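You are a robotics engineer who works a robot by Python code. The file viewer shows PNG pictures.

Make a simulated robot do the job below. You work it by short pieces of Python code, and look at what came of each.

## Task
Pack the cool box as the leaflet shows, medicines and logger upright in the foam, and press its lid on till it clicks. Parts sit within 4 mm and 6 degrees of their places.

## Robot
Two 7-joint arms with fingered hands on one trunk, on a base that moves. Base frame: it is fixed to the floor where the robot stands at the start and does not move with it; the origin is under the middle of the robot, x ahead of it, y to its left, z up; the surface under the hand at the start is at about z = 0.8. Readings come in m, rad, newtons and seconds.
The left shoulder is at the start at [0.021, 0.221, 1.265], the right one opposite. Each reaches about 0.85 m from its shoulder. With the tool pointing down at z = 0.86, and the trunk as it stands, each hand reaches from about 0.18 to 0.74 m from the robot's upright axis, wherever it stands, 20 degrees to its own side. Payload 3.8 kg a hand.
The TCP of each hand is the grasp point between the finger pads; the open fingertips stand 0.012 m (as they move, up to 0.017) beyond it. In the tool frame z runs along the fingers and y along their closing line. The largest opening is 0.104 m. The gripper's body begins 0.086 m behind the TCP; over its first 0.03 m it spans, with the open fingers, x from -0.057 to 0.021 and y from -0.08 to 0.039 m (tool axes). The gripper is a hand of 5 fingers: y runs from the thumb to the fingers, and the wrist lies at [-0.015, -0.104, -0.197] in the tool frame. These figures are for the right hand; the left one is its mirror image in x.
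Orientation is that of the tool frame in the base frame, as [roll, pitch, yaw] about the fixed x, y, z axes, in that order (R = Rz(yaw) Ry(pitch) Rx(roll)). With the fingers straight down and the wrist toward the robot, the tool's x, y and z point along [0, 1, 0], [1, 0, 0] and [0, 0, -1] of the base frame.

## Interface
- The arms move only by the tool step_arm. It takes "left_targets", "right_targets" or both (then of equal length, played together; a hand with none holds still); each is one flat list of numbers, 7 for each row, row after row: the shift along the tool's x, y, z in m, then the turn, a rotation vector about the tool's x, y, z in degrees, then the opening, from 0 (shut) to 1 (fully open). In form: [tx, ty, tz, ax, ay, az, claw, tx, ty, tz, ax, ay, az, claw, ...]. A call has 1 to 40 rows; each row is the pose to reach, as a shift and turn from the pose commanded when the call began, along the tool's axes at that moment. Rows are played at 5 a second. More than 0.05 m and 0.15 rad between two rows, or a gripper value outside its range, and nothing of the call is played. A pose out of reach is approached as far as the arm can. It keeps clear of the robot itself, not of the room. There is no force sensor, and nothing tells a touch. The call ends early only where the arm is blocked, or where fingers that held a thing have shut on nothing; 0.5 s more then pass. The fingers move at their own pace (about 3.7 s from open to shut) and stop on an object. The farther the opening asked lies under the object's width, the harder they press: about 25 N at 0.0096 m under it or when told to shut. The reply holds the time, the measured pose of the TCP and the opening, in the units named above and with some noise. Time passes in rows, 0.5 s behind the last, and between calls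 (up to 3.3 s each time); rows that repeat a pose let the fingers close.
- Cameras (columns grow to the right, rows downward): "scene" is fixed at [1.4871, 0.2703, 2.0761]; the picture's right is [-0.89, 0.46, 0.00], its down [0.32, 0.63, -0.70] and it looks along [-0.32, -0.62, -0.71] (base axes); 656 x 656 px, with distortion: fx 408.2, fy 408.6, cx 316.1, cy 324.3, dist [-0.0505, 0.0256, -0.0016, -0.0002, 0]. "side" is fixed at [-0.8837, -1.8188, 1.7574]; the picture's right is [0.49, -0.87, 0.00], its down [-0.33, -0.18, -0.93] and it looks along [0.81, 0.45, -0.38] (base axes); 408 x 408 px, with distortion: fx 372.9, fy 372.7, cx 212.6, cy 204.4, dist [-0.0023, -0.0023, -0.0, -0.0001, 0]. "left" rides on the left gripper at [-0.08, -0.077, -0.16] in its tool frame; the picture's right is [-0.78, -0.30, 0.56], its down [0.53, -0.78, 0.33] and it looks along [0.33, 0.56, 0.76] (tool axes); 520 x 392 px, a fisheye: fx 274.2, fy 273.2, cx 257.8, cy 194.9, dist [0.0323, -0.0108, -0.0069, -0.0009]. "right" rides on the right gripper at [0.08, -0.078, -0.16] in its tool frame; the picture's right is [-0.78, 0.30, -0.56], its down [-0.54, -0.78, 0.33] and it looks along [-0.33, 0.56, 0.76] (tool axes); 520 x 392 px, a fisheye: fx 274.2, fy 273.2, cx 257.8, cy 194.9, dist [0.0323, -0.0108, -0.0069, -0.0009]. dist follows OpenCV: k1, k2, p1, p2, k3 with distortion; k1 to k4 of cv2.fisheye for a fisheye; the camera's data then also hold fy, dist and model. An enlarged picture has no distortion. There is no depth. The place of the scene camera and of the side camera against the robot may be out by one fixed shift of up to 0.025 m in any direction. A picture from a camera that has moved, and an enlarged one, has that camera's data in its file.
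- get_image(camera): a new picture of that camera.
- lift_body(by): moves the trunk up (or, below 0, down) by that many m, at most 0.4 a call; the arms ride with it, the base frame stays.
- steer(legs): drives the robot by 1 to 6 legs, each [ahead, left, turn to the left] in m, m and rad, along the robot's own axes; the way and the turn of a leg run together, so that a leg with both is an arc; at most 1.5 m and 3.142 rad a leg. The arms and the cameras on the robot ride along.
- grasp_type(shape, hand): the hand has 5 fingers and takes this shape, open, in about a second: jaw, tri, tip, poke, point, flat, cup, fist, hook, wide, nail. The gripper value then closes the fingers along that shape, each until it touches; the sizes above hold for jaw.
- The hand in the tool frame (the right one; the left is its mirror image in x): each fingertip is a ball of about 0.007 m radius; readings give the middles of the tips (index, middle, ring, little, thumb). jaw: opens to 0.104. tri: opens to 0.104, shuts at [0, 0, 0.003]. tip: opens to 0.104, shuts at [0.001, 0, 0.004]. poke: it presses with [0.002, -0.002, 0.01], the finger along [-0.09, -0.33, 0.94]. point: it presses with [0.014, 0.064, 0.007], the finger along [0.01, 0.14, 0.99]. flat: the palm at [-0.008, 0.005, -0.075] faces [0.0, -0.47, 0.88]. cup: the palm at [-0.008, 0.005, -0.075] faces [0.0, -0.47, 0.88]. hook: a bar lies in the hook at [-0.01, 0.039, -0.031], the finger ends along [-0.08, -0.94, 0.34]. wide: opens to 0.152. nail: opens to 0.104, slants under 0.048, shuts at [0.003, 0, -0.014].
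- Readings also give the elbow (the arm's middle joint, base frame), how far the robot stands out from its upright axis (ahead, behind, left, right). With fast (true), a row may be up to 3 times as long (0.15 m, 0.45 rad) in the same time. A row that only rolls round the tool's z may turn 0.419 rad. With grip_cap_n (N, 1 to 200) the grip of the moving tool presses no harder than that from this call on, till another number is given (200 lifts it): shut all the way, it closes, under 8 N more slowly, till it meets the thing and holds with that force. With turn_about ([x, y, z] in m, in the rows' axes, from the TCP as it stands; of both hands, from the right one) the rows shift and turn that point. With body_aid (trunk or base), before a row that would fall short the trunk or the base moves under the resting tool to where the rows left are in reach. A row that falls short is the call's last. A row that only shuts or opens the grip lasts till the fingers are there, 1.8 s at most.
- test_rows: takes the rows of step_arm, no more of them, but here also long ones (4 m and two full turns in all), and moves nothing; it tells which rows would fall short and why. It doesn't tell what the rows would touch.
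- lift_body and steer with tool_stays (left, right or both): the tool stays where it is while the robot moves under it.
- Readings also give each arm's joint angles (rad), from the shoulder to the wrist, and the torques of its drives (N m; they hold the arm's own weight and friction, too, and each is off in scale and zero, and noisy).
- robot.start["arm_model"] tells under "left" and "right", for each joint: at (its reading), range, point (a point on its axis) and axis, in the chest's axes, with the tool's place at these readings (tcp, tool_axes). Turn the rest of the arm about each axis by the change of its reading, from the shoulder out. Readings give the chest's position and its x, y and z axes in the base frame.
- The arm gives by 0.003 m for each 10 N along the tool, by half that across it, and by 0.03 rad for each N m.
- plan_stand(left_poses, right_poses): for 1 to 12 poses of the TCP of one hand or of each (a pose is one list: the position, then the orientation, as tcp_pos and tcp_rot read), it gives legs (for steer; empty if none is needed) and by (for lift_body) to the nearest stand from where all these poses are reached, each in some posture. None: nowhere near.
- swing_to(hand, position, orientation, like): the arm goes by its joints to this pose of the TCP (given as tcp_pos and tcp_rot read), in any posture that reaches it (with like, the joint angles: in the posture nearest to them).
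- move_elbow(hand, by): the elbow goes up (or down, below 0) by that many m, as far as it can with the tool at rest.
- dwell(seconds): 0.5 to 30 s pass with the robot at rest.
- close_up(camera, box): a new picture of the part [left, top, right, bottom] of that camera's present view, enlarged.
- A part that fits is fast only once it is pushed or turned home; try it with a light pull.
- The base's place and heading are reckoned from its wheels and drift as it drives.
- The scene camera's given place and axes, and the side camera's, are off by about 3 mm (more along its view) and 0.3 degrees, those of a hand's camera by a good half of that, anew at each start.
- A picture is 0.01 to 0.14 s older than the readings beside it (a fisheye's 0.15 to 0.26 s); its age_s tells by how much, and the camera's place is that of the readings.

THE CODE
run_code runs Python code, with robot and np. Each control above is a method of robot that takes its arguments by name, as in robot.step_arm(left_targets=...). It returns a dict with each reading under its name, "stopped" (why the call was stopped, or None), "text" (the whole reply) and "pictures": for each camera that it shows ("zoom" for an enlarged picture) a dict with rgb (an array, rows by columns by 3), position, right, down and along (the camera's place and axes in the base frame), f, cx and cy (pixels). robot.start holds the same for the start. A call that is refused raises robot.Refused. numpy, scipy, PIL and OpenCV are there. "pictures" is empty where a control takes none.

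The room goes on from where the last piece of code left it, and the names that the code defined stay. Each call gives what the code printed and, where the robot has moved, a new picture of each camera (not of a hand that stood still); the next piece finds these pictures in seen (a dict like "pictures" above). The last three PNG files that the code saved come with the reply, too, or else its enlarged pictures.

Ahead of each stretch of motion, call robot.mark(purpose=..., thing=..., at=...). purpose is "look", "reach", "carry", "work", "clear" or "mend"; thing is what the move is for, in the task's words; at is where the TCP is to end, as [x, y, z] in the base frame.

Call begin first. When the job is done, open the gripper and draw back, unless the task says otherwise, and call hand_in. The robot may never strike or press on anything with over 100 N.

Request:
begin()

```text
The code runs in /workdir/runs/start0.
clock: 0.0
left_tcp_pos: [0.4936, -0.0605, 1.1183]
left_tcp_rot: [-3.141, 0.002, 1.571]
left_grip_width: 0.1035
left_shape: jaw
left_fingertips: [[-0.0052, 0.058, 0.003], [0.011, 0.0596, 0.0039], [0.0281, 0.0602, -0.0001], [0.0428, 0.0568, -0.0192], [0.0004, -0.0591, 0.0018]]
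left_joint angles: [1.517, 0.25, -1.333, 1.686, 0.866, -1.658, 1.316]
left_joint torques: [18.26, 1.19, 6.4, 0.12, -0.71, 0.3, 0.15]
left_elbow: [0.3117, 0.2683, 1.2466]
right_tcp_pos: [0.3739, -0.4645, 1.0535]
right_tcp_rot: [3.14, 0.0, 1.57]
right_grip_width: 0.1033
right_shape: jaw
right_fingertips: [[0.0056, 0.0581, 0.0027], [-0.0105, 0.0588, 0.0038], [-0.029, 0.0585, 0.0001], [-0.0435, 0.0565, -0.0188], [-0.0008, -0.0589, 0.0018]]
right_joint angles: [-0.047, 2.559, -0.707, 2.112, 0.749, 0.18, 1.525]
right_joint torques: [6.92, 8.69, 3.25, -4.1, 0.19, 0.02, 0.06]
right_elbow: [0.0619, -0.3961, 1.4957]
trunk travel left (down, up): [-0.337, 0.119]
robot x, y, heading: [0.0011, -0.0012, -0.005]
stands out: [0.569, 0.316, 0.328, 0.527]
chest position: [-0.0185, -0.0005, 1.2659]
chest axes: [[0.9992, 0.0, -0.039], [0.0, 1.0, 0.0001], [0.039, -0.0001, 0.9992]]
at 0 s; pictures: scene, right, left, side
```

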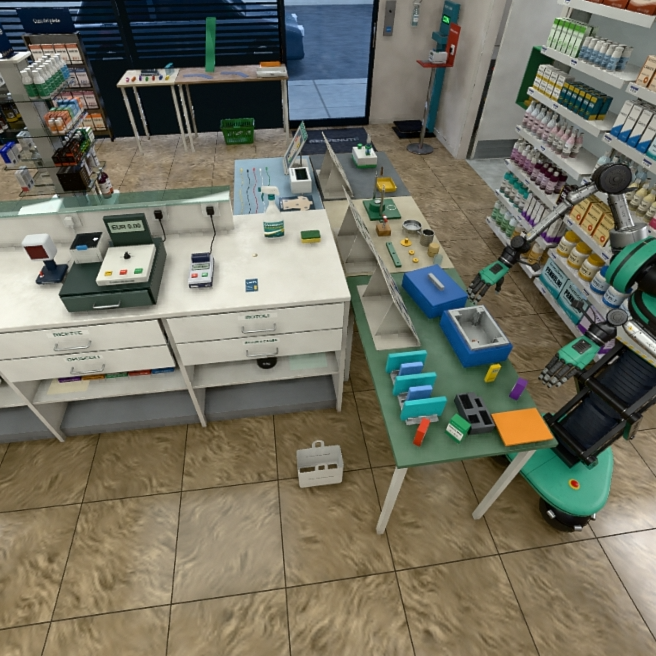

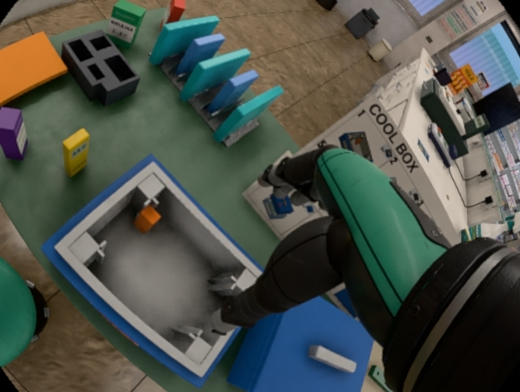

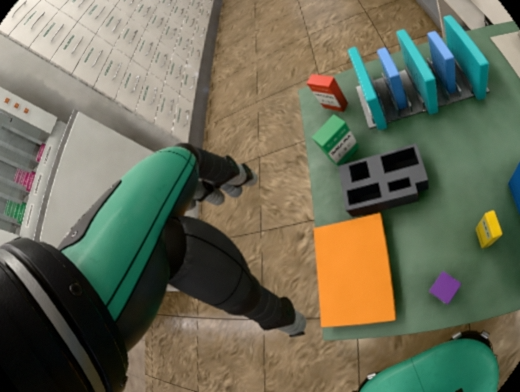

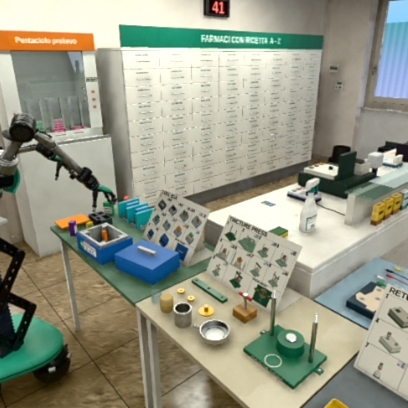

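```python
from PIL import Image
import cv2, json
print(robot.start.keys())
print({k:{a:b for a,b in v.items() if a!='rgb'} for k,v in robot.start['pictures'].items()})
def zoom(cam,box,name=None):
    r=robot.close_up(camera=cam,box=box)
    p=r['pictures']['zoom']
    if name: Image.fromarray(p['rgb']).save(name)
    return p
z1=zoom('side',[138,185,218,265],'a.png')
z2=zoom('scene',[370,330,570,470],'b.png')
z3=zoom('right',[230,90,420,330],'c.png')
print(z1['rgb'].shape,z2['rgb'].shape,{a:b for a,b in z2.items() if a!='rgb'})
```

```text
dict_keys(['stopped', 'text', 'clock', 'left_tcp_pos', 'left_tcp_rot', 'left_grip_width', 'left_shape', 'left_fingertips', 'left_joint angles', 'left_joint torques', 'left_elbow', 'right_tcp_pos', 'right_tcp_rot', 'right_grip_width', 'right_shape', 'right_fingertips', 'right_joint angles', 'right_joint torques', 'right_elbow', 'trunk travel left (down, up)', 'robot x, y, heading', 'stands out', 'chest position', 'chest axes', 'pictures', 'arm_model'])
{'scene': {'position': array([1.4871, 0.2703, 2.0761]), 'right': array([-0.8903,  0.4553,  0.    ]), 'down': array([ 0.3247,  0.6349, -0.7011]), 'along': array([-0.3192, -0.6242, -0.7131]), 'f': 408.2, 'cx': 316.1, 'cy': 324.3, 'fy': 408.6, 'dist': array([-0.0505,  0.0256, -0.0016, -0.0002,  0.    ]), 'model': 'radial', 'age_s': 0.036}, 'right': {'position': array([ 0.2964, -0.3842,  1.2124]), 'right': array([ 0.2948, -0.7753,  0.5585]), 'down': array([-0.7767, -0.5349, -0.3326]), 'along': array([ 0.5565, -0.3357, -0.7599]), 'f': 274.2, 'cx': 257.8, 'cy': 194.9, 'fy': 273.2, 'dist': array([ 0.0323, -0.0108, -0.0069, -0.0009]), 'model': 'fisheye', 'age_s': 0.197}, 'left': {'position': array([ 0.4156, -0.1415,  1.2802]), 'right': array([-0.2942, -0.7776, -0.5558]), 'down': array([-0.7781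,  0.5326, -0.3332]), 'along': array([ 0.5552,  0.3344, -0.7616]), 'f': 274.2, 'cx': 257.8, 'cy': 194.9, 'fy': 273.2, 'dist': array([ 0.0323, -0.0108, -0.0069, -0.0009]), 'model': 'fisheye', 'age_s': 0.165}, 'side': {'position': array([-0.8837, -1.8188,  1.7574]), 'right': array([ 0.4883, -0.8727,  0.    ]), 'down': array([-0.3275, -0.1832, -0.9269]), 'along': array([ 0.8089,  0.4526, -0.3752]), 'f': 372.9, 'cx': 212.6, 'cy': 204.4, 'fy': 372.7, 'dist': array([-0.0023, -0.0023, -0.    , -0.0001,  0.    ]), 'model': 'radial', 'age_s': 0.04}}
(408, 408, 3) (656, 656, 3) {'position': array([1.4871, 0.2703, 2.0761]), 'right': array([-0.8903,  0.4553,  0.    ]), 'down': array([ 0.3247,  0.6349, -0.7011]), 'along': array([-0.3192, -0.6242, -0.7131]), 'f': 1302.8, 'cx': -172.3, 'cy': 80.9, 'age_s': 0.036}
at 0 s; pictures: a.png, b.png, c.png
```

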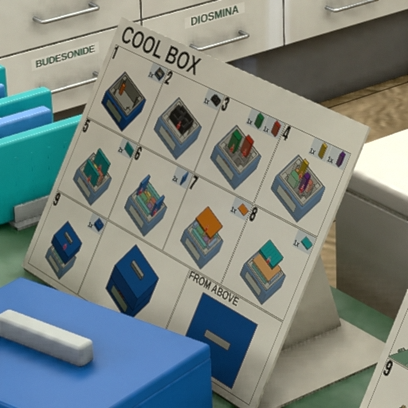

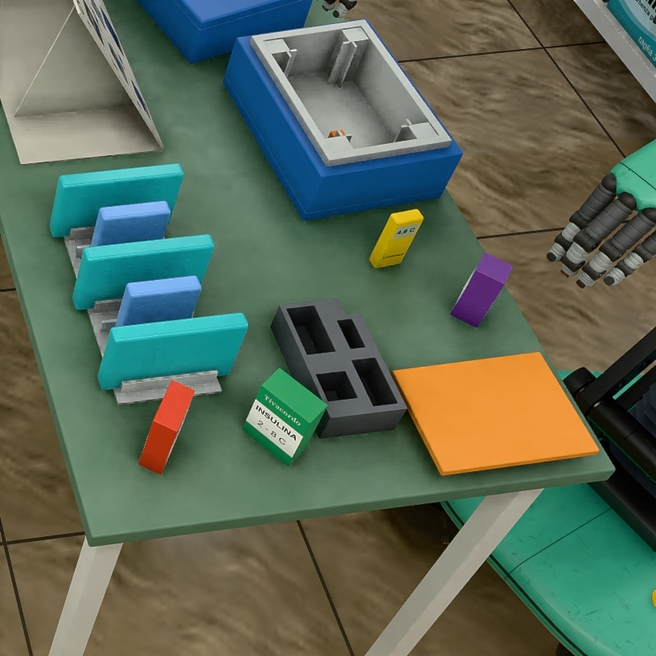

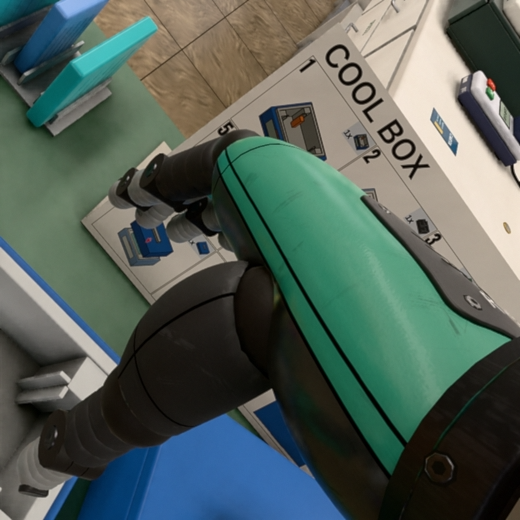

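```python
def up(p,s=2): return Image.fromarray(p['rgb']).resize((p['rgb'].shape[1]*s,p['rgb'].shape[0]*s),Image.LANCZOS)
a=zoom('side',[152,194,186,228]); b=zoom('side',[175,203,209,237]); c=zoom('side',[143,208,177,242]); d=zoom('side',[165,216,199,250])
Image.fromarray(np.vstack([np.hstack([a['rgb'],b['rgb']]),np.hstack([c['rgb'],d['rgb']])])).resize((1400,1400),Image.LANCZOS).save('a.png')
z=zoom('right',[330,120,400,190]); up(z).save('b.png')
z=zoom('right',[35,145,275,390]); up(z).save('c.png')
```

```text
at 0 s; pictures: a.png, b.png, c.png
```

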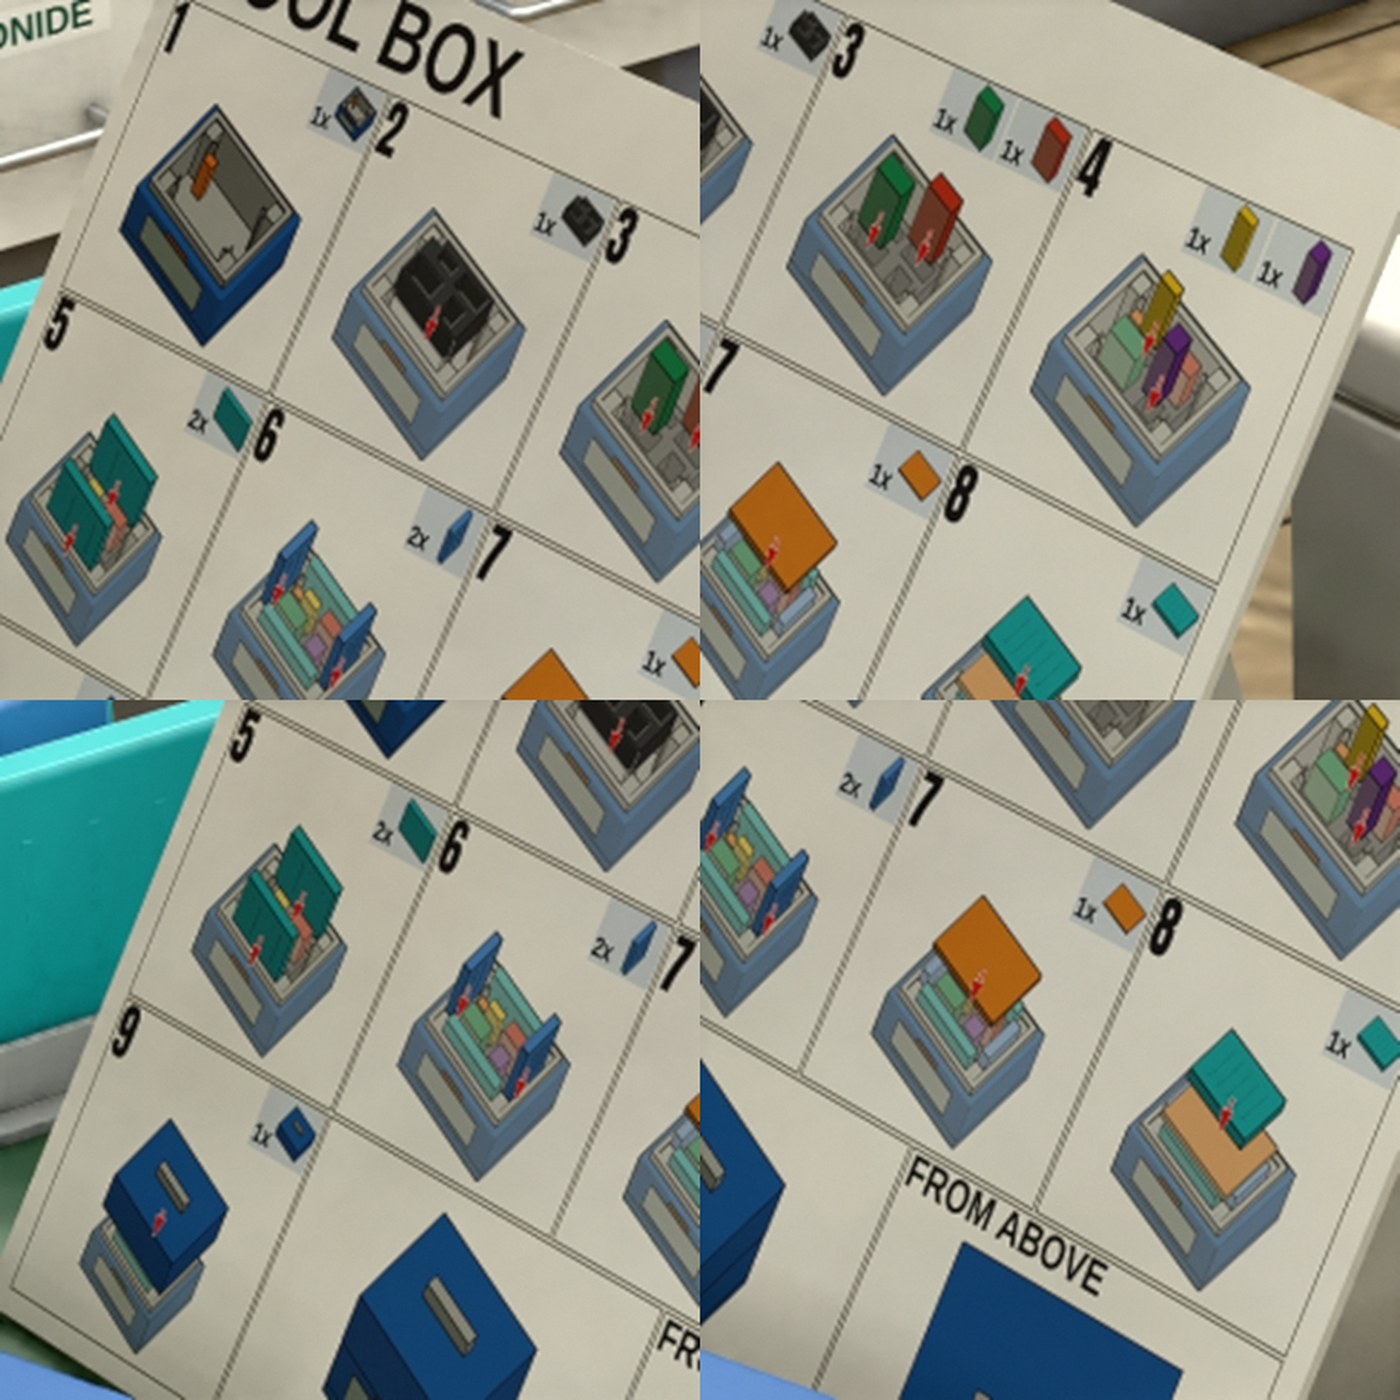

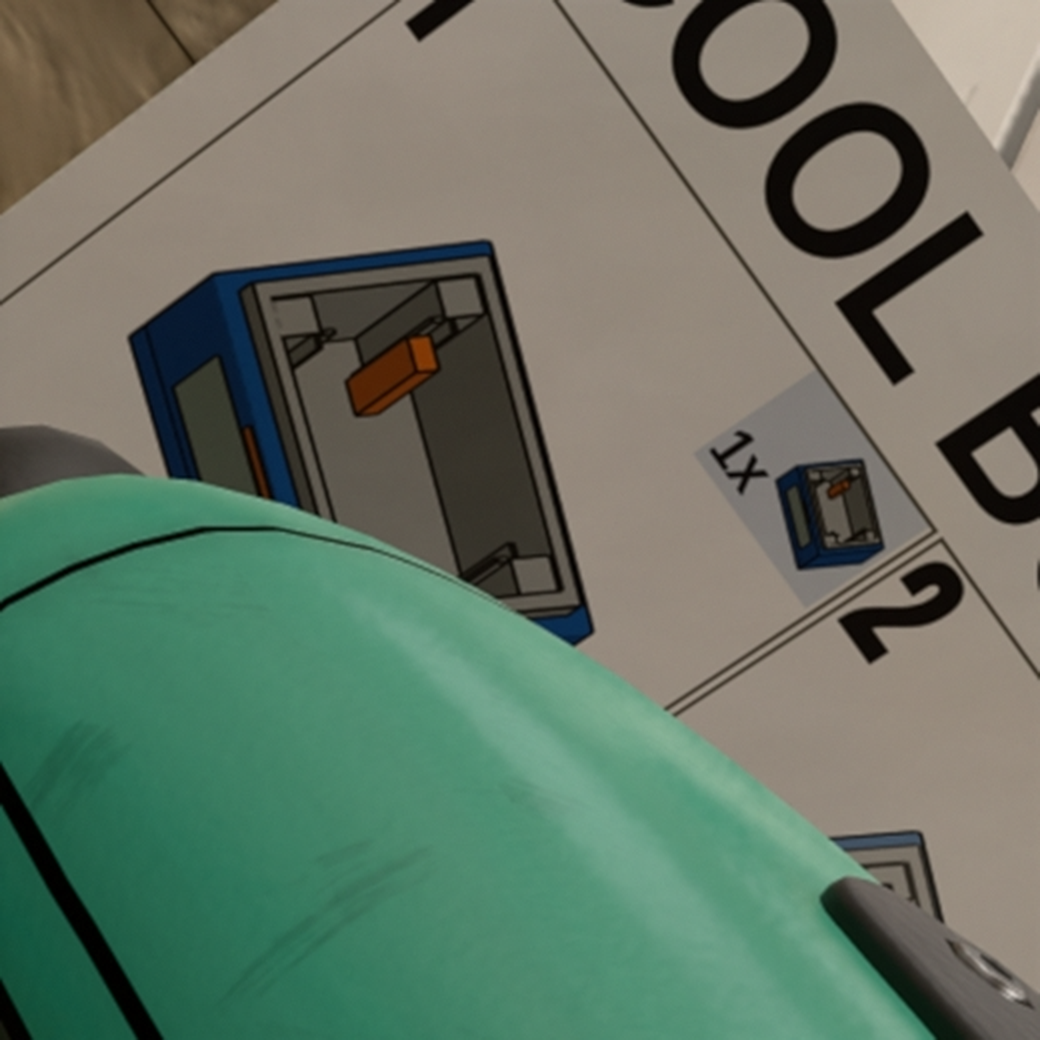

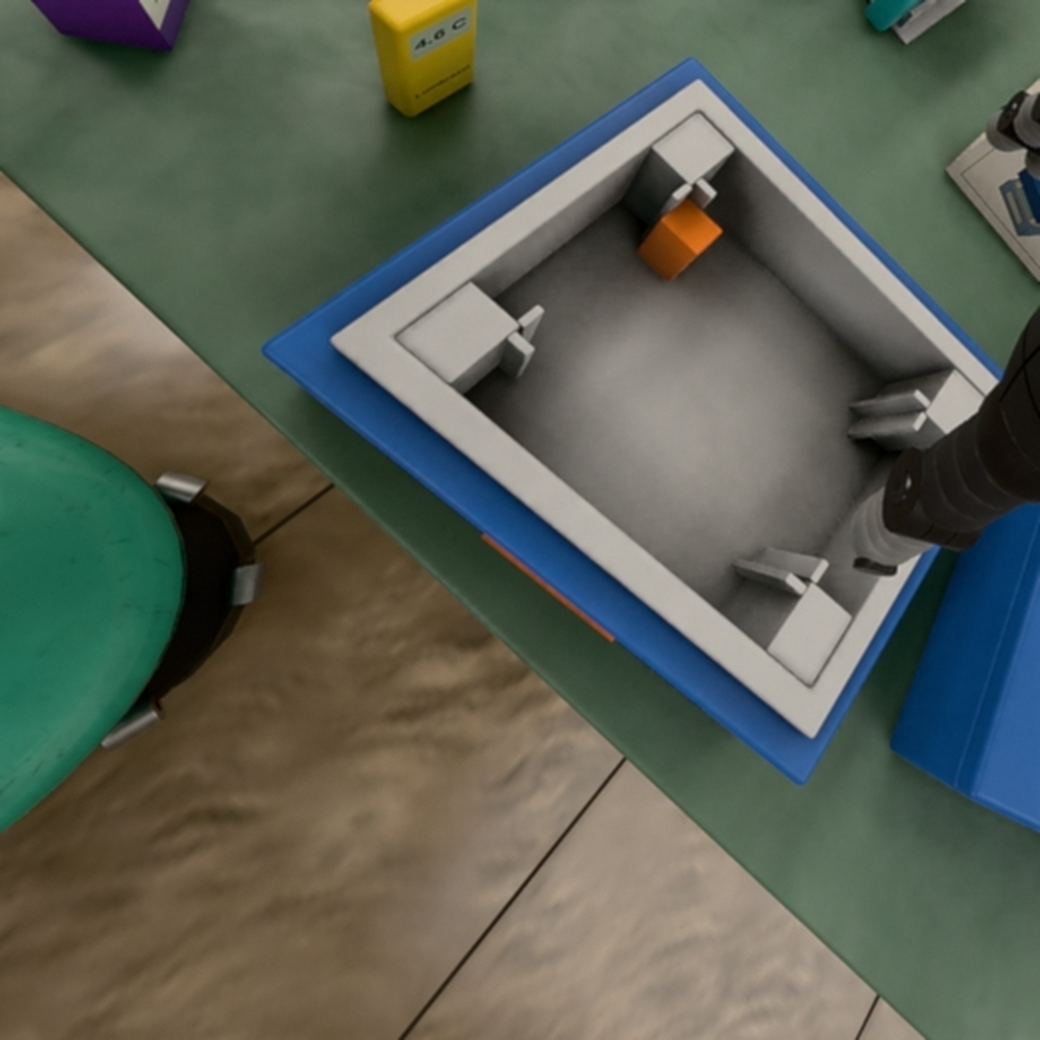

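```python
from scipy.spatial.transform import Rotation as Rot
from scipy.optimize import least_squares
def ray(p,u,v):
    if 'dist' in p and p.get('model') in ('radial','fisheye'):
        K=np.array([[p['f'],0,p['cx']],[0,p['fy'],p['cy']],[0,0,1.]])
        pt=np.array([[[u,v]]],float)
        q=(cv2.fisheye.undistortPoints(pt,K,np.array(p['dist'],float)) if p['model']=='fisheye' else cv2.undistortPoints(pt,K,np.array(p['dist'],float)))[0,0]
    else: q=[(u-p['cx'])/p['f'],(v-p['cy'])/p.get('fy',p['f'])]
    d=q[0]*np.array(p['right'])+q[1]*np.array(p['down'])+np.array(p['along'])
    return np.array(p['position'],float),d/np.linalg.norm(d)
def proj(p,P):
    P=np.atleast_2d(np.array(P,float)); d=P-p['position']
    c=np.stack([d@p['right'],d@p['down'],d@p['along']],1)
    if 'dist' in p and p.get('model') in ('radial','fisheye'):
        K=np.array([[p['f'],0,p['cx']],[0,p['fy'],p['cy']],[0,0,1.]])
        if p['model']=='fisheye': return cv2.fisheye.projectPoints(c[None],np.zeros(3),np.zeros(3),K,np.array(p['dist'],float))[0][0]
        return cv2.projectPoints(c,np.zeros(3),np.zeros(3),K,np.array(p['dist'],float))[0][:,0]
    return np.stack([p['cx']+p['f']*c[:,0]/c[:,2],p['cy']+p.get('fy',p['f'])*c[:,1]/c[:,2]],1)
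def onz(p,u,v,z):
    o,d=ray(p,u,v); return o+d*(z-o[2])/d[2]
def tri(obs):
    A=np.zeros((3,3));b=np.zeros(3);rs=[]
    for p,u,v in obs:
        o,d=ray(p,u,v);M=np.eye(3)-np.outer(d,d);A+=M;b+=M@o;rs.append((o,M))
    X=np.linalg.solve(A,b)
    return X,[round(float(np.linalg.norm(M@(X-o)))*1000,1) for o,M in rs]
def big(p,s=2):
    q={k:v for k,v in p.items()}
    q['rgb']=cv2.resize(p['rgb'],None,fx=s,fy=s,interpolation=cv2.INTER_CUBIC)
    q['f']=p['f']*s; q['cx']=(p['cx']+.5)*s-.5; q['cy']=(p['cy']+.5)*s-.5
    if 'fy' in p: q['fy']=p['fy']*s
    return q
def save(p,name):
    Image.fromarray(p['rgb'] if isinstance(p,dict) else p).save(name)
def Z(cam,box,name=None,s=2):
    p=big(zoom(cam,box),s)
    if name: save(p,name)
    return p
np.set_printoptions(precision=4,suppress=True,linewidth=160)
Rbox=Z('right',[35,145,275,390])
Lfoam=Z('left',[305,105,445,245],'a.png')
Rfoam=Z('right',[45,0,165,120],'b.png')
Sfoam=Z('scene',[438,384,502,448],'c.png')
for p in (Rbox,Lfoam,Rfoam,Sfoam): print({a:b for a,b in p.items() if a!='rgb'})
print(json.dumps(robot.start['arm_model'],default=lambda o:o.tolist()))
```

```text
{'position': array([ 0.2964, -0.3842,  1.2124]), 'right': array([ 0.2948, -0.7753,  0.5585]), 'down': array([-0.7767, -0.5349, -0.3326]), 'along': array([ 0.5565, -0.3357, -0.7599]), 'f': 718.6, 'cx': 986.1, 'cy': 171.3, 'age_s': 0.197}
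{'position': array([ 0.4156, -0.1415,  1.2802]), 'right': array([-0.2942, -0.7776, -0.5558]), 'down': array([-0.7781,  0.5326, -0.3332]), 'along': array([ 0.5552,  0.3344, -0.7616]), 'f': 1572.0, 'cx': -273.3, 'cy': 665.5, 'age_s': 0.165}
{'position': array([ 0.2964, -0.3842,  1.2124]), 'right': array([ 0.2948, -0.7753,  0.5585]), 'down': array([-0.7767, -0.5349, -0.3326]), 'along': array([ 0.5565, -0.3357, -0.7599]), 'f': 1157.2, 'cx': 1455.9, 'cy': 1357.5, 'age_s': 0.197}
{'position': array([1.4871, 0.2703, 2.0761]), 'right': array([-0.8903,  0.4553,  0.    ]), 'down': array([ 0.3247,  0.6349, -0.7011]), 'along': array([-0.3192, -0.6242, -0.7131]), 'f': 8120.2, 'cx': -2439.9, 'cy': -1190.7, 'age_s': 0.036}
{"left": {"at": [1.51721, 0.25011, -1.33308, 1.68599, 0.86499, -1.65876, 1.31598], "range": [[-1.15192, 2.96706], [-0.40143, 2.56563], [-2.56563, 2.56563], [0.03491, 2.51327], [-2.86234, 2.86234], [-2.00713, 2.00713], [-3.00197, 3.00197]], "point": [[0.0398, 0.1522, 0.0002], [0.0398, 0.2212, 0.0002], [0.1245, 0.2429, -0.0043], [0.3298, 0.2657, -0.0083], [0.3737, 0.1686, 0.0147], [0.4049, -0.0464, 0.0653], [0.4397, -0.0463, 0.0227]], "axis": [[0.0, -1.0, 0.0001], [0.0534, 0.0001, 0.9986], [-0.9675, -0.2475, 0.0518], [0.0063, -0.2283, -0.9736], [-0.1399, 0.9638, -0.2269], [-0.7496, -0.2528, -0.6118], [-0.6322, -0.0005, 0.7748]], "slides": [false, false, false, false, false, false, false], "tcp": [0.5169, -0.0613, -0.1277], "tool_axes": [[-0.0008, 1.0, -0.0001], [0.9993, 0.0008, 0.0386], [0.0386, 0.0, -0.9993]]}, "right": {"at": [-0.04747, 2.55778, -0.70616, 2.11185, 0.74857, 0.18029, 1.52507], "range": [[-1.15192, 2.96706], [-0.40143, 2.56563], [-2.56563, 2.56563], [0.03491, 2.51327], [-2.86234, 2.86234], [-2.00713, 2.00713], [-3.00197, 3.00197]], "point": [[0.0398, -0.1519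, 0.0003], [0.0398, -0.221, 0.0003], [0.0432, -0.2692, 0.0733], [0.0732, -0.3979, 0.2321], [0.1503, -0.439, 0.1668], [0.2878, -0.4793, -0.0041], [0.3227, -0.4793, -0.0467]], "axis": [[0.0, -1.0, 0.0001], [-0.9989, 0.0, 0.0472], [0.0394, -0.5511, 0.8335], [0.6679, 0.6349, 0.3882], [0.6167, -0.1803, -0.7663], [0.7729, -0.0461, 0.6329], [0.6335, -0.0012, -0.7737]], "slides": [false, false, false, false, false, false, false], "tcp": [0.4002, -0.4645, -0.197], "tool_axes": [[0.0011, 1.0, -0.0007], [0.9992, -0.001, 0.0403], [0.0403, -0.0007, -0.9992]]}}
at 0 s; pictures: a.png, b.png, c.png
```

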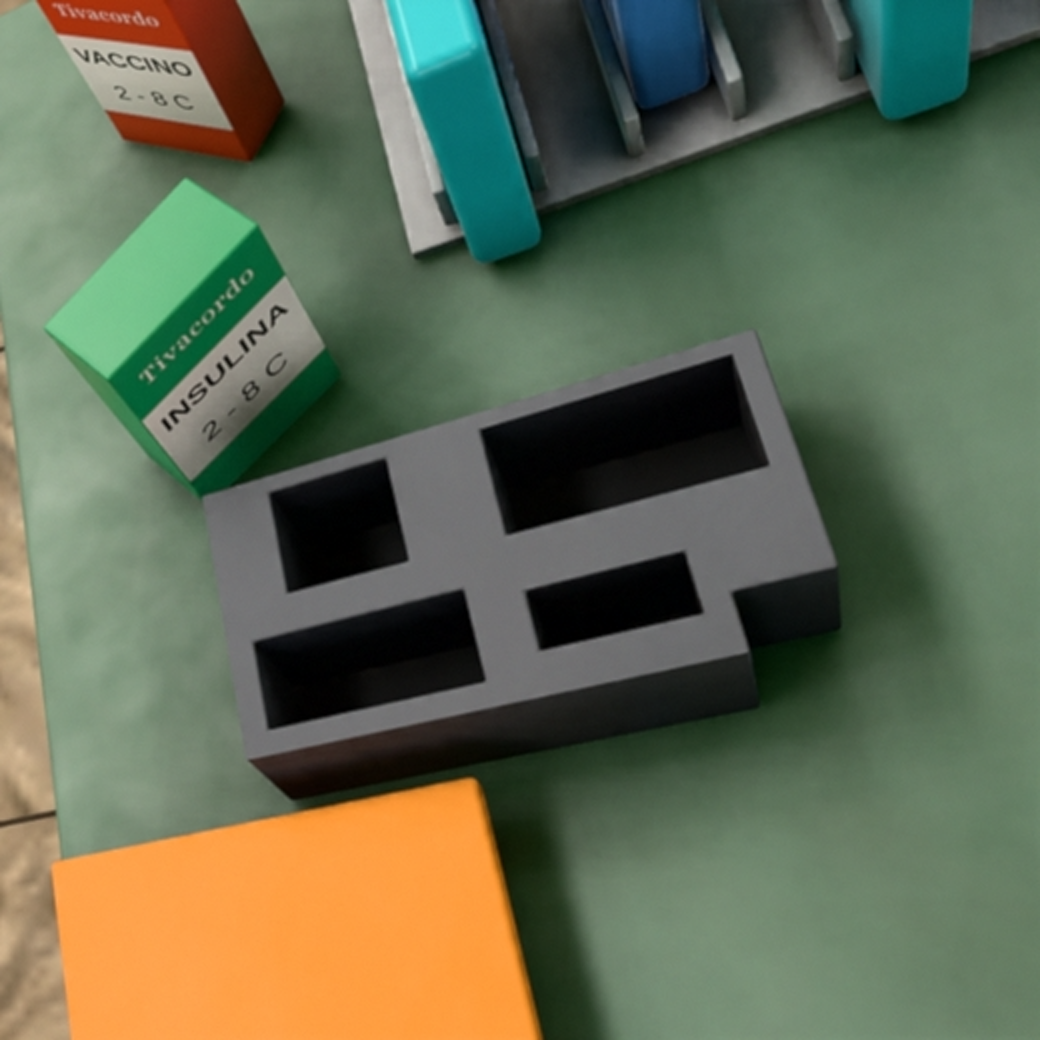

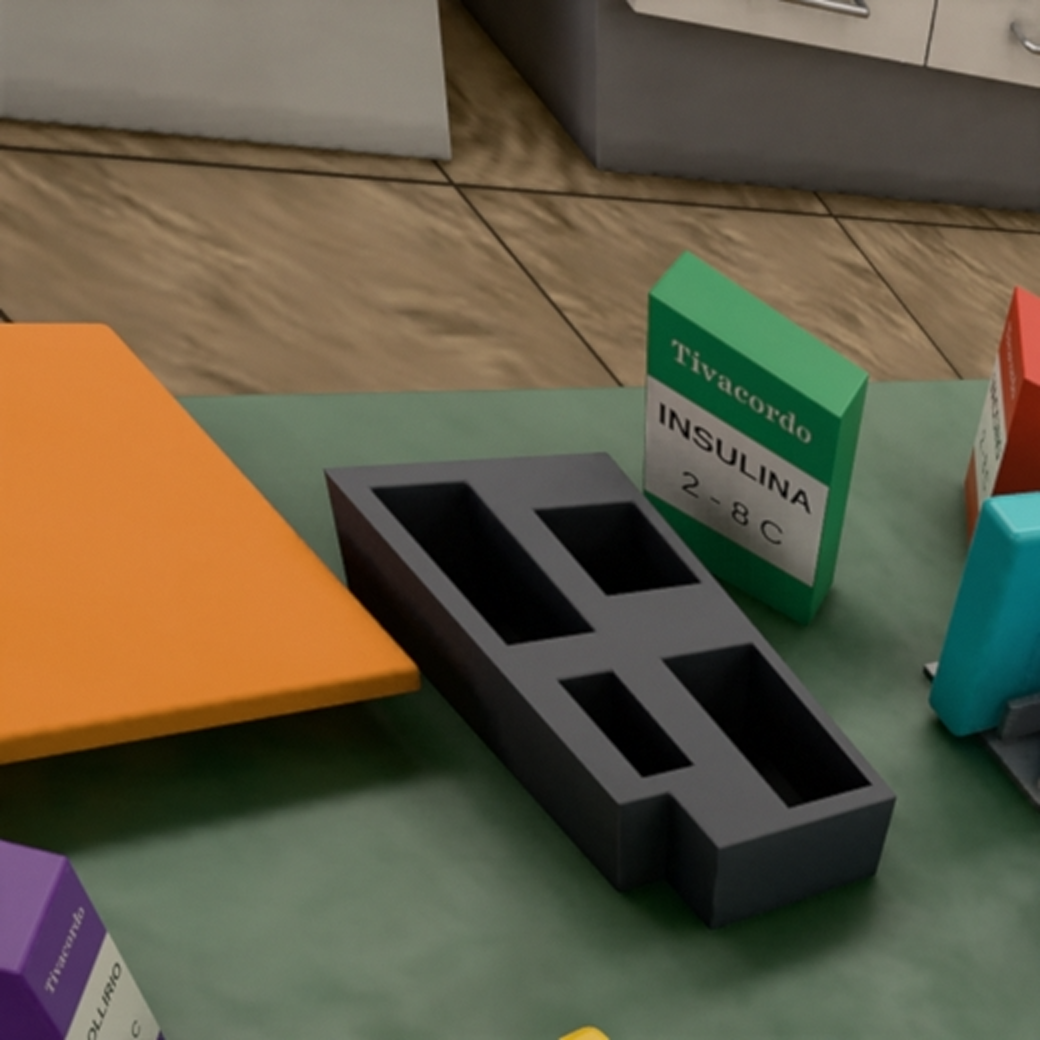

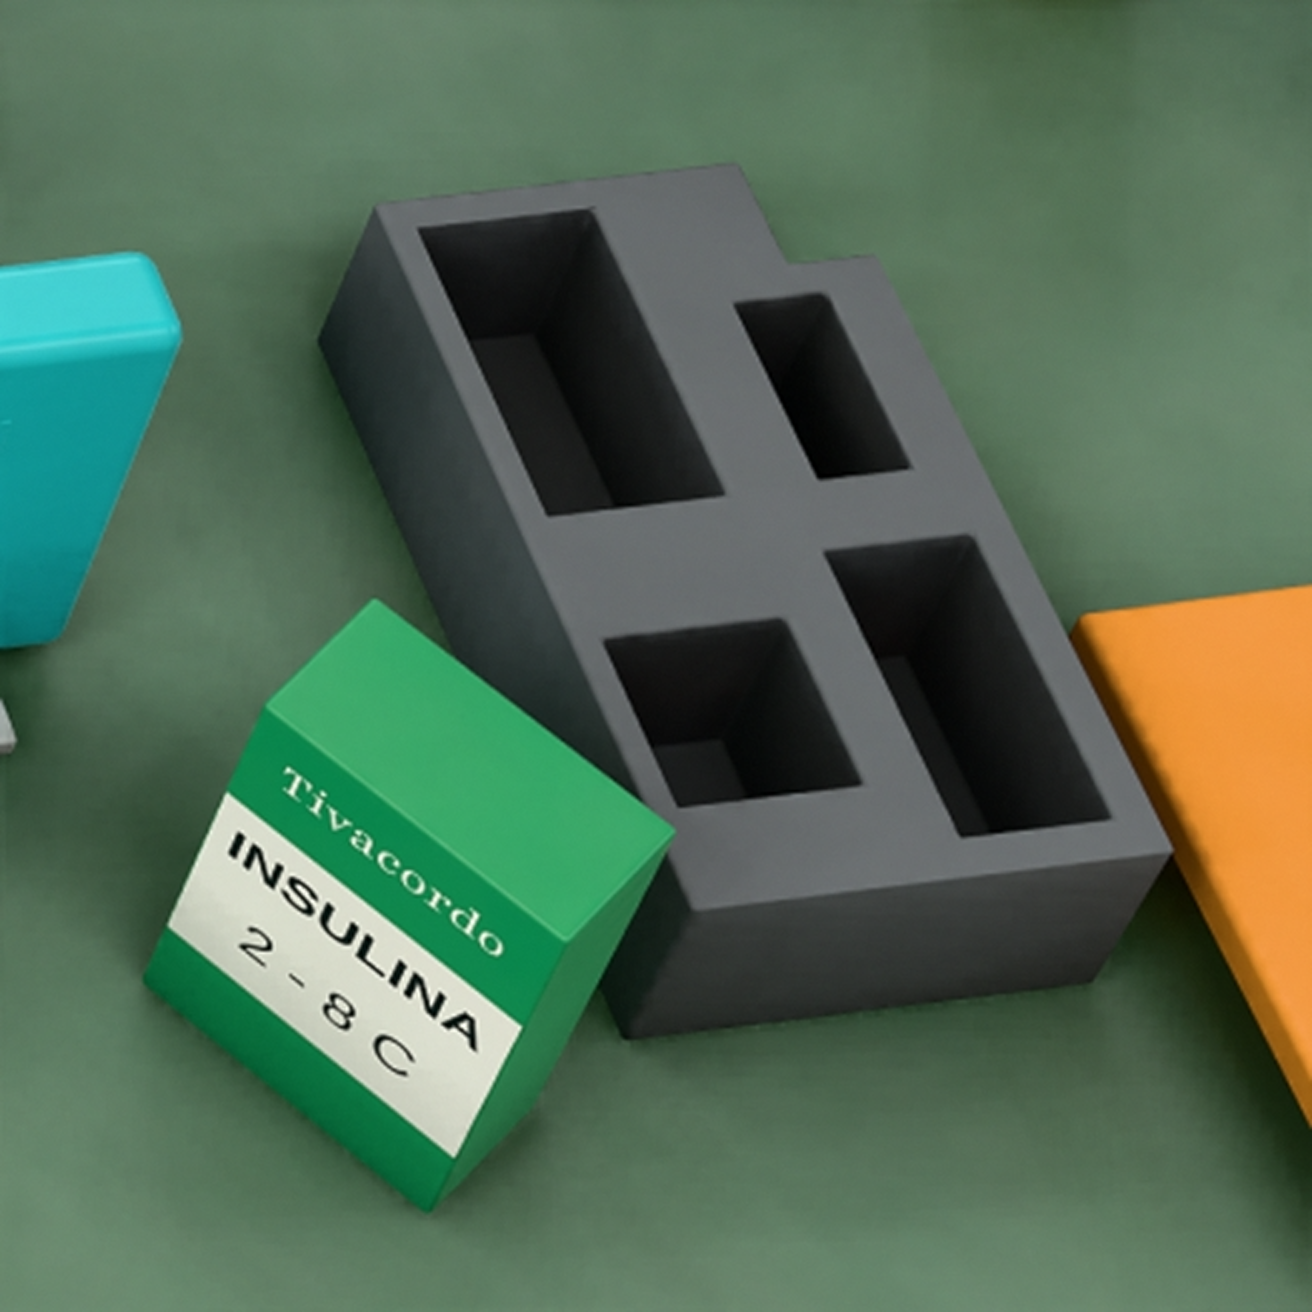

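```python
F=dict(
 A=((204,495),(607,453),(694,910)),
 B=((753,330),(895,796),(376,208)),
 C=((837,566),(719,848),(738,165)),
 D=((733,591),(668,792),(786,263)),
 E=((751,652),(619,803),(875,256)),
 G=((248,760),(325,470),(1172,850)),
 g1=((480,429),(753,643),(548,517)),g2=((733,354),(873,785),(418,227)),g3=((768,464),(789,808),(594,208)),g4=((506,534),(662,659),(725,495)),
 p1=((270,492),(635,502),(679,807)),p2=((386,459),(702,582),(604,638)),p3=((408,560),(607,596),(785,618)),p4=((287,593),(533,509),(862,785)),
 r1=((254,641),(466,482),(961,838)),r2=((465,590),(594,631),(824,550)),r3=((485,681),(508,645),(972,535)),r4=((268,729),(372,487),(1112,819)),
 y1=((526,590),(613,671),(819,479)),y2=((685,551),(693,765),(734,303)),y3=((703,613),(643,777),(827,292)),y4=((539,650),(558,680),(913,468)),
 Bb=(None,(876,875),(319,342)),Cb=((840,628),(712,926),None),Eb=((758,707),(620,891),None),Gb=((294,798),None,(1093,980)),
 gt1=((45,329),(687,252),(566,941)),gt2=((186,178),(868,374),(267,706)),gt3=((258,225),(840,419),(375,598)),gt4=((107,379),(649,293),(677,830)),gb3=((340,378),(810,624),None))
PF={}
for k,(l,r,s) in F.items():
    if l and r:
        X,e=tri([(Lfoam,*l),(Rfoam,*r)]);PF[k]=X
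        print(k,X,e, (proj(Sfoam,X)[0]-s) if s else '')
Lrack=Z('left',[335,0,505,140],'a.png')
Rrack=Z('right',[140,0,295,155],'b.png')
Srack=Z('scene',[376,340,460,450],'c.png')
```

```text
A [ 0.6821 -0.1209  0.8442] [1.8, 1.8] [ 36.1699 -17.5792]
B [ 0.6318 -0.2585  0.8461] [1.9, 1.9] [ 40.6826 -33.6321]
C [ 0.5663 -0.2359  0.8463] [1.3, 1.3] [ 40.2024 -34.9207]
D [ 0.5731 -0.2149  0.8466] [1.5, 1.5] [ 45.4095 -34.3919]
E [ 0.5578 -0.2093  0.8468] [1.0, 1.0] [ 43.0131 -37.4766]
G [ 0.6007 -0.0921  0.8434] [0.7, 0.7] [ 39.2154 -14.5999]
g1 [ 0.6504 -0.1933  0.8451] [1.6, 1.6] [ 34.4236 -26.1913]
g2 [ 0.6289 -0.2514  0.8466] [1.6, 1.6] [ 38.1411 -31.069 ]
g3 [ 0.5978 -0.24    0.8461] [1.6, 1.6] [ 36.7759 -28.7224]
g4 [ 0.619  -0.1821  0.8448] [1.3, 1.3] [ 37.5923 -23.9886]
p1 [ 0.671  -0.1376  0.844 ] [1.3, 1.3] [ 32.32   -17.6857]
p2 [ 0.6589 -0.1691  0.8449] [1.2, 1.2] [ 36.0268 -21.5093]
p3 [ 0.6278 -0.1579  0.8441] [1.4, 1.4] [ 34.8478 -19.4776]
p4 [ 0.6391 -0.1259  0.844 ] [1.1, 1.1] [ 39.163  -16.6168]
r1 [ 0.6313 -0.1107  0.8437] [1.3, 1.3] [ 37.1908 -17.4451]
r2 [ 0.6108 -0.1653  0.8453] [1.2, 1.2] [ 42.0031 -25.803 ]
r3 [ 0.5858 -0.156   0.8444] [1.0, 1.0] [ 37.5086 -23.0443]
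r4 [ 0.6057 -0.1014  0.8438] [0.7, 0.7] [ 38.0703 -15.8482]
y1 [ 0.6019 -0.1775  0.845 ] [1.2, 1.2] [ 35.6656 -26.6212]
y2 [ 0.5888 -0.2127  0.8459] [1.5, 1.5] [ 39.0593 -29.9839]
y3 [ 0.5726 -0.2069  0.8456] [1.1, 1.1] [ 36.4682 -28.2234]
y4 [ 0.5858 -0.1712  0.8446] [1.1, 1.1] [ 35.1341 -22.8136]
Cb [ 0.5664 -0.236   0.8045] [0.8, 0.8] 
Eb [ 0.5588 -0.2092  0.8024] [0.7, 0.7] 
gt1 [ 0.7361 -0.1102  0.8897] [1.5, 1.5] [34.0084 -6.4833]
gt2 [ 0.7499 -0.1679  0.8912] [2.1, 2.1] [ 33.0854 -18.1914]
gt3 [ 0.7199 -0.1758  0.8907] [2.0, 2.0] [ 32.9092 -16.2686]
gt4 [ 0.7062 -0.1177  0.8898] [1.7, 1.7] [31.6121 -6.3238]
gb3 [ 0.7194 -0.1759  0.8011] [0.4, 0.4]
at 0 s; pictures: a.png, b.png, c.png
```

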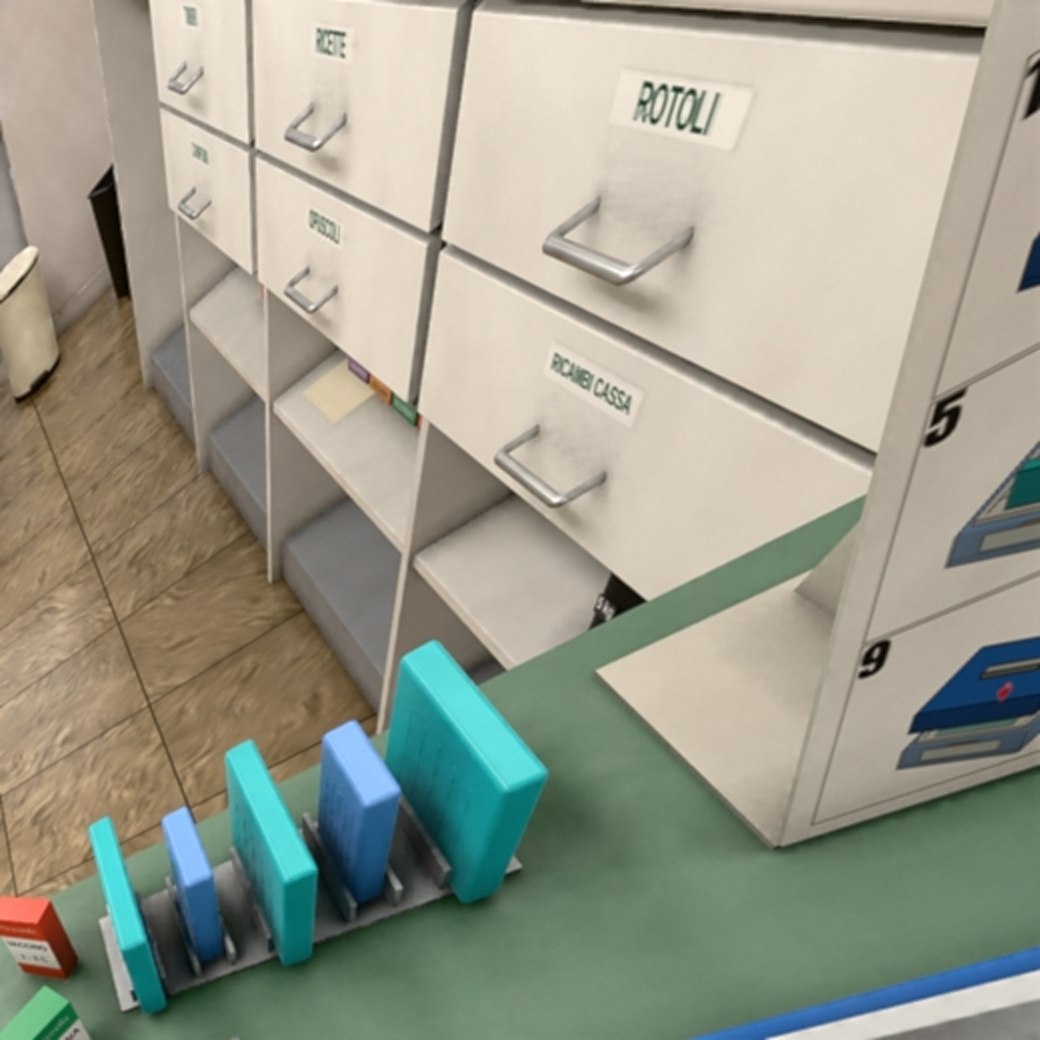

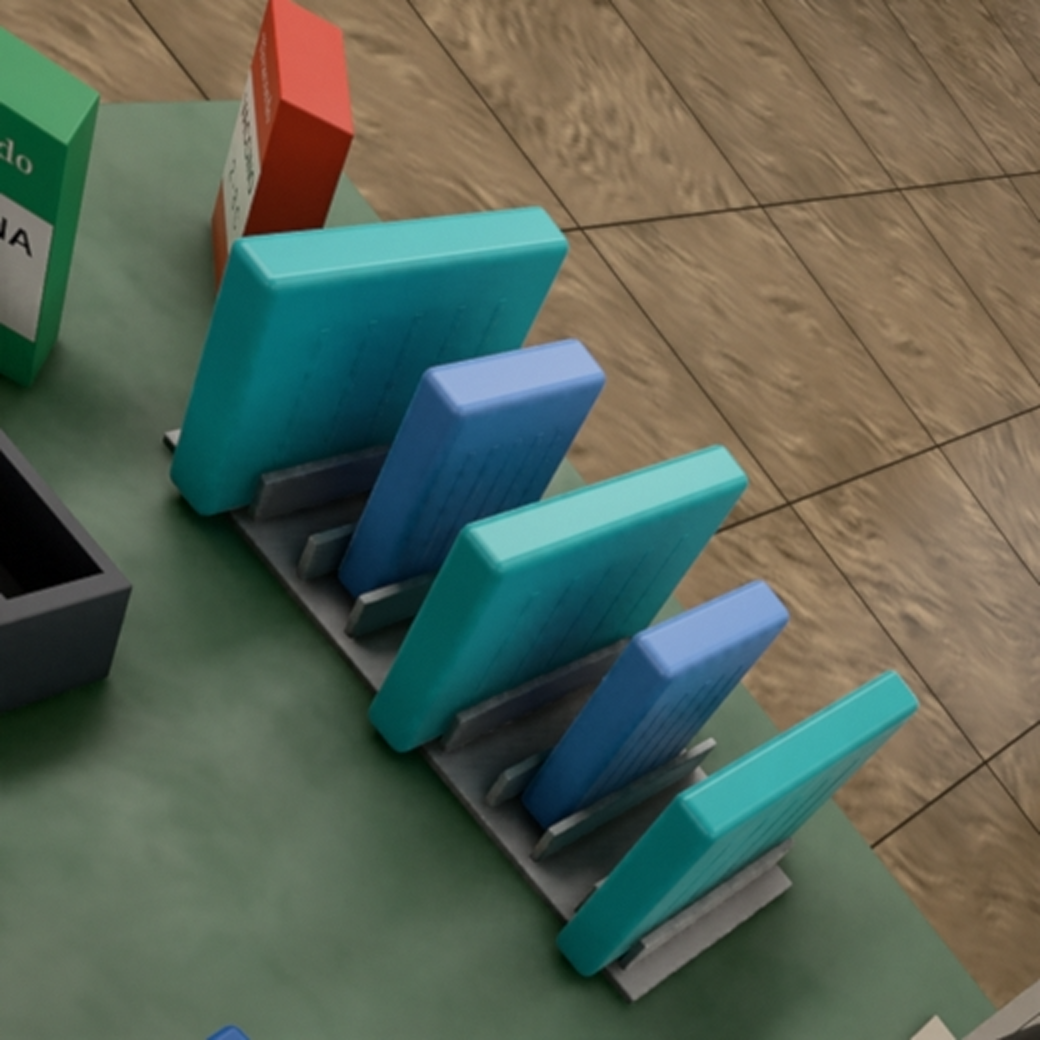

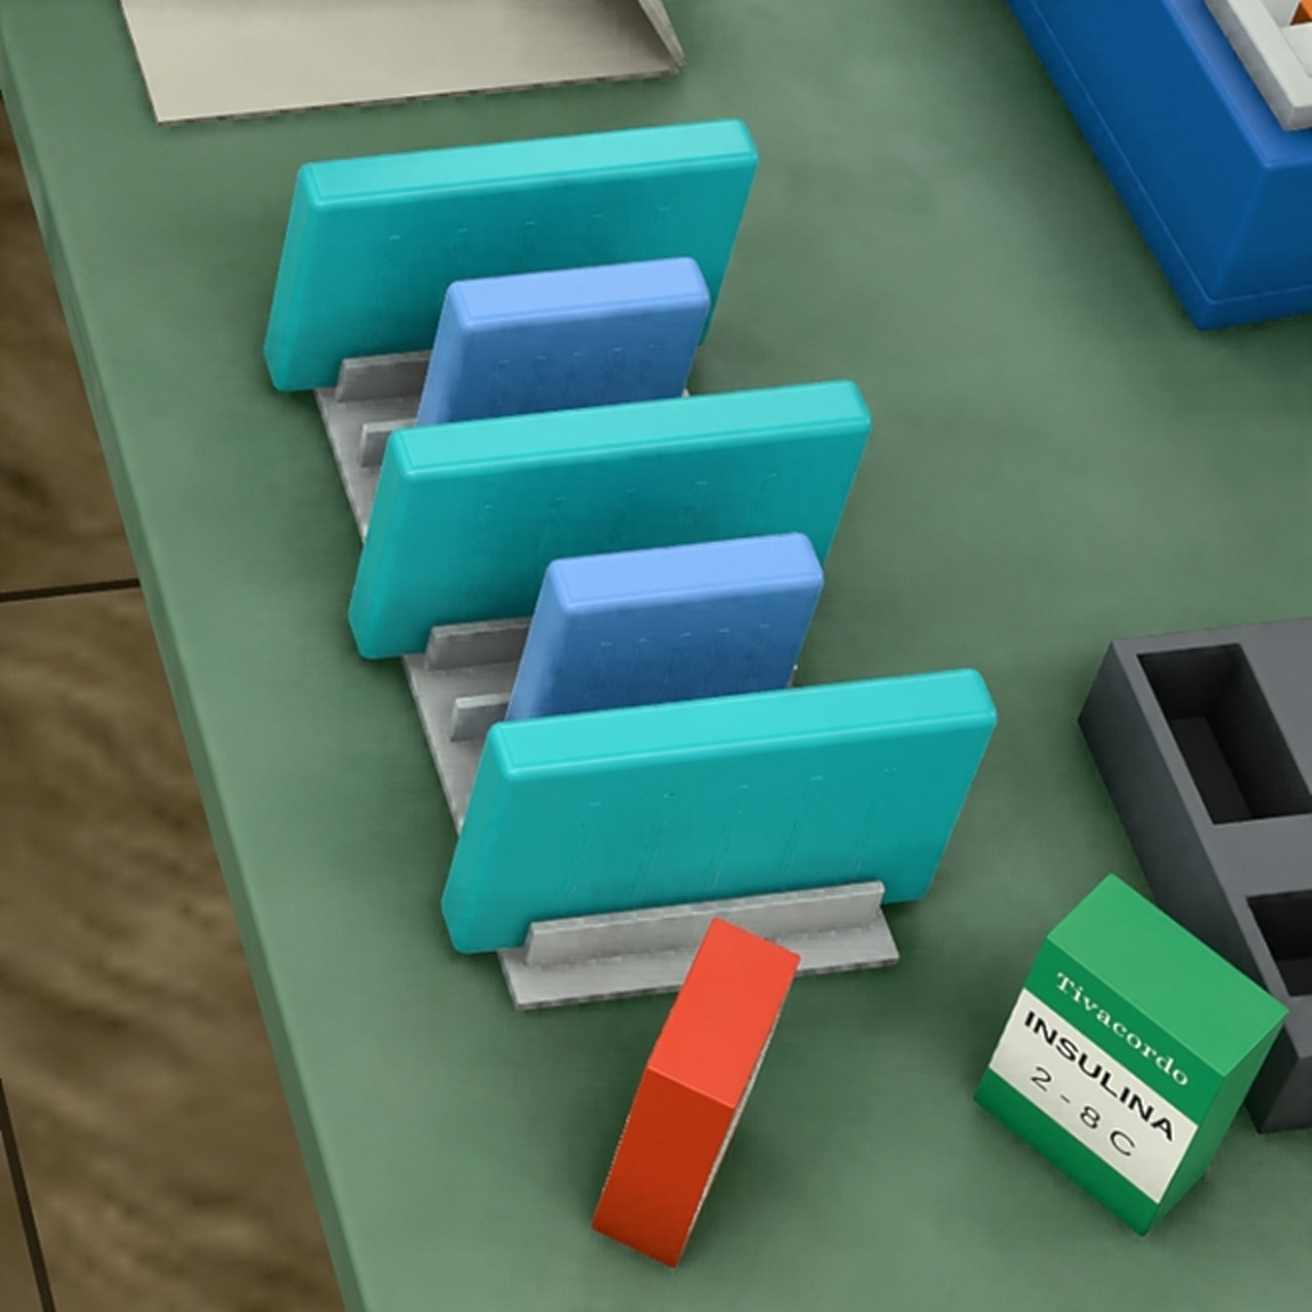

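```python
Sbox=Z('scene',[436,296,516,376],'a.png')
Dbox=Z('side',[50,190,140,280],'b.png',3)
Slid=Z('scene',[396,252,476,332],'c.png')
```

```text
at 0 s; pictures: a.png, b.png, c.png
```

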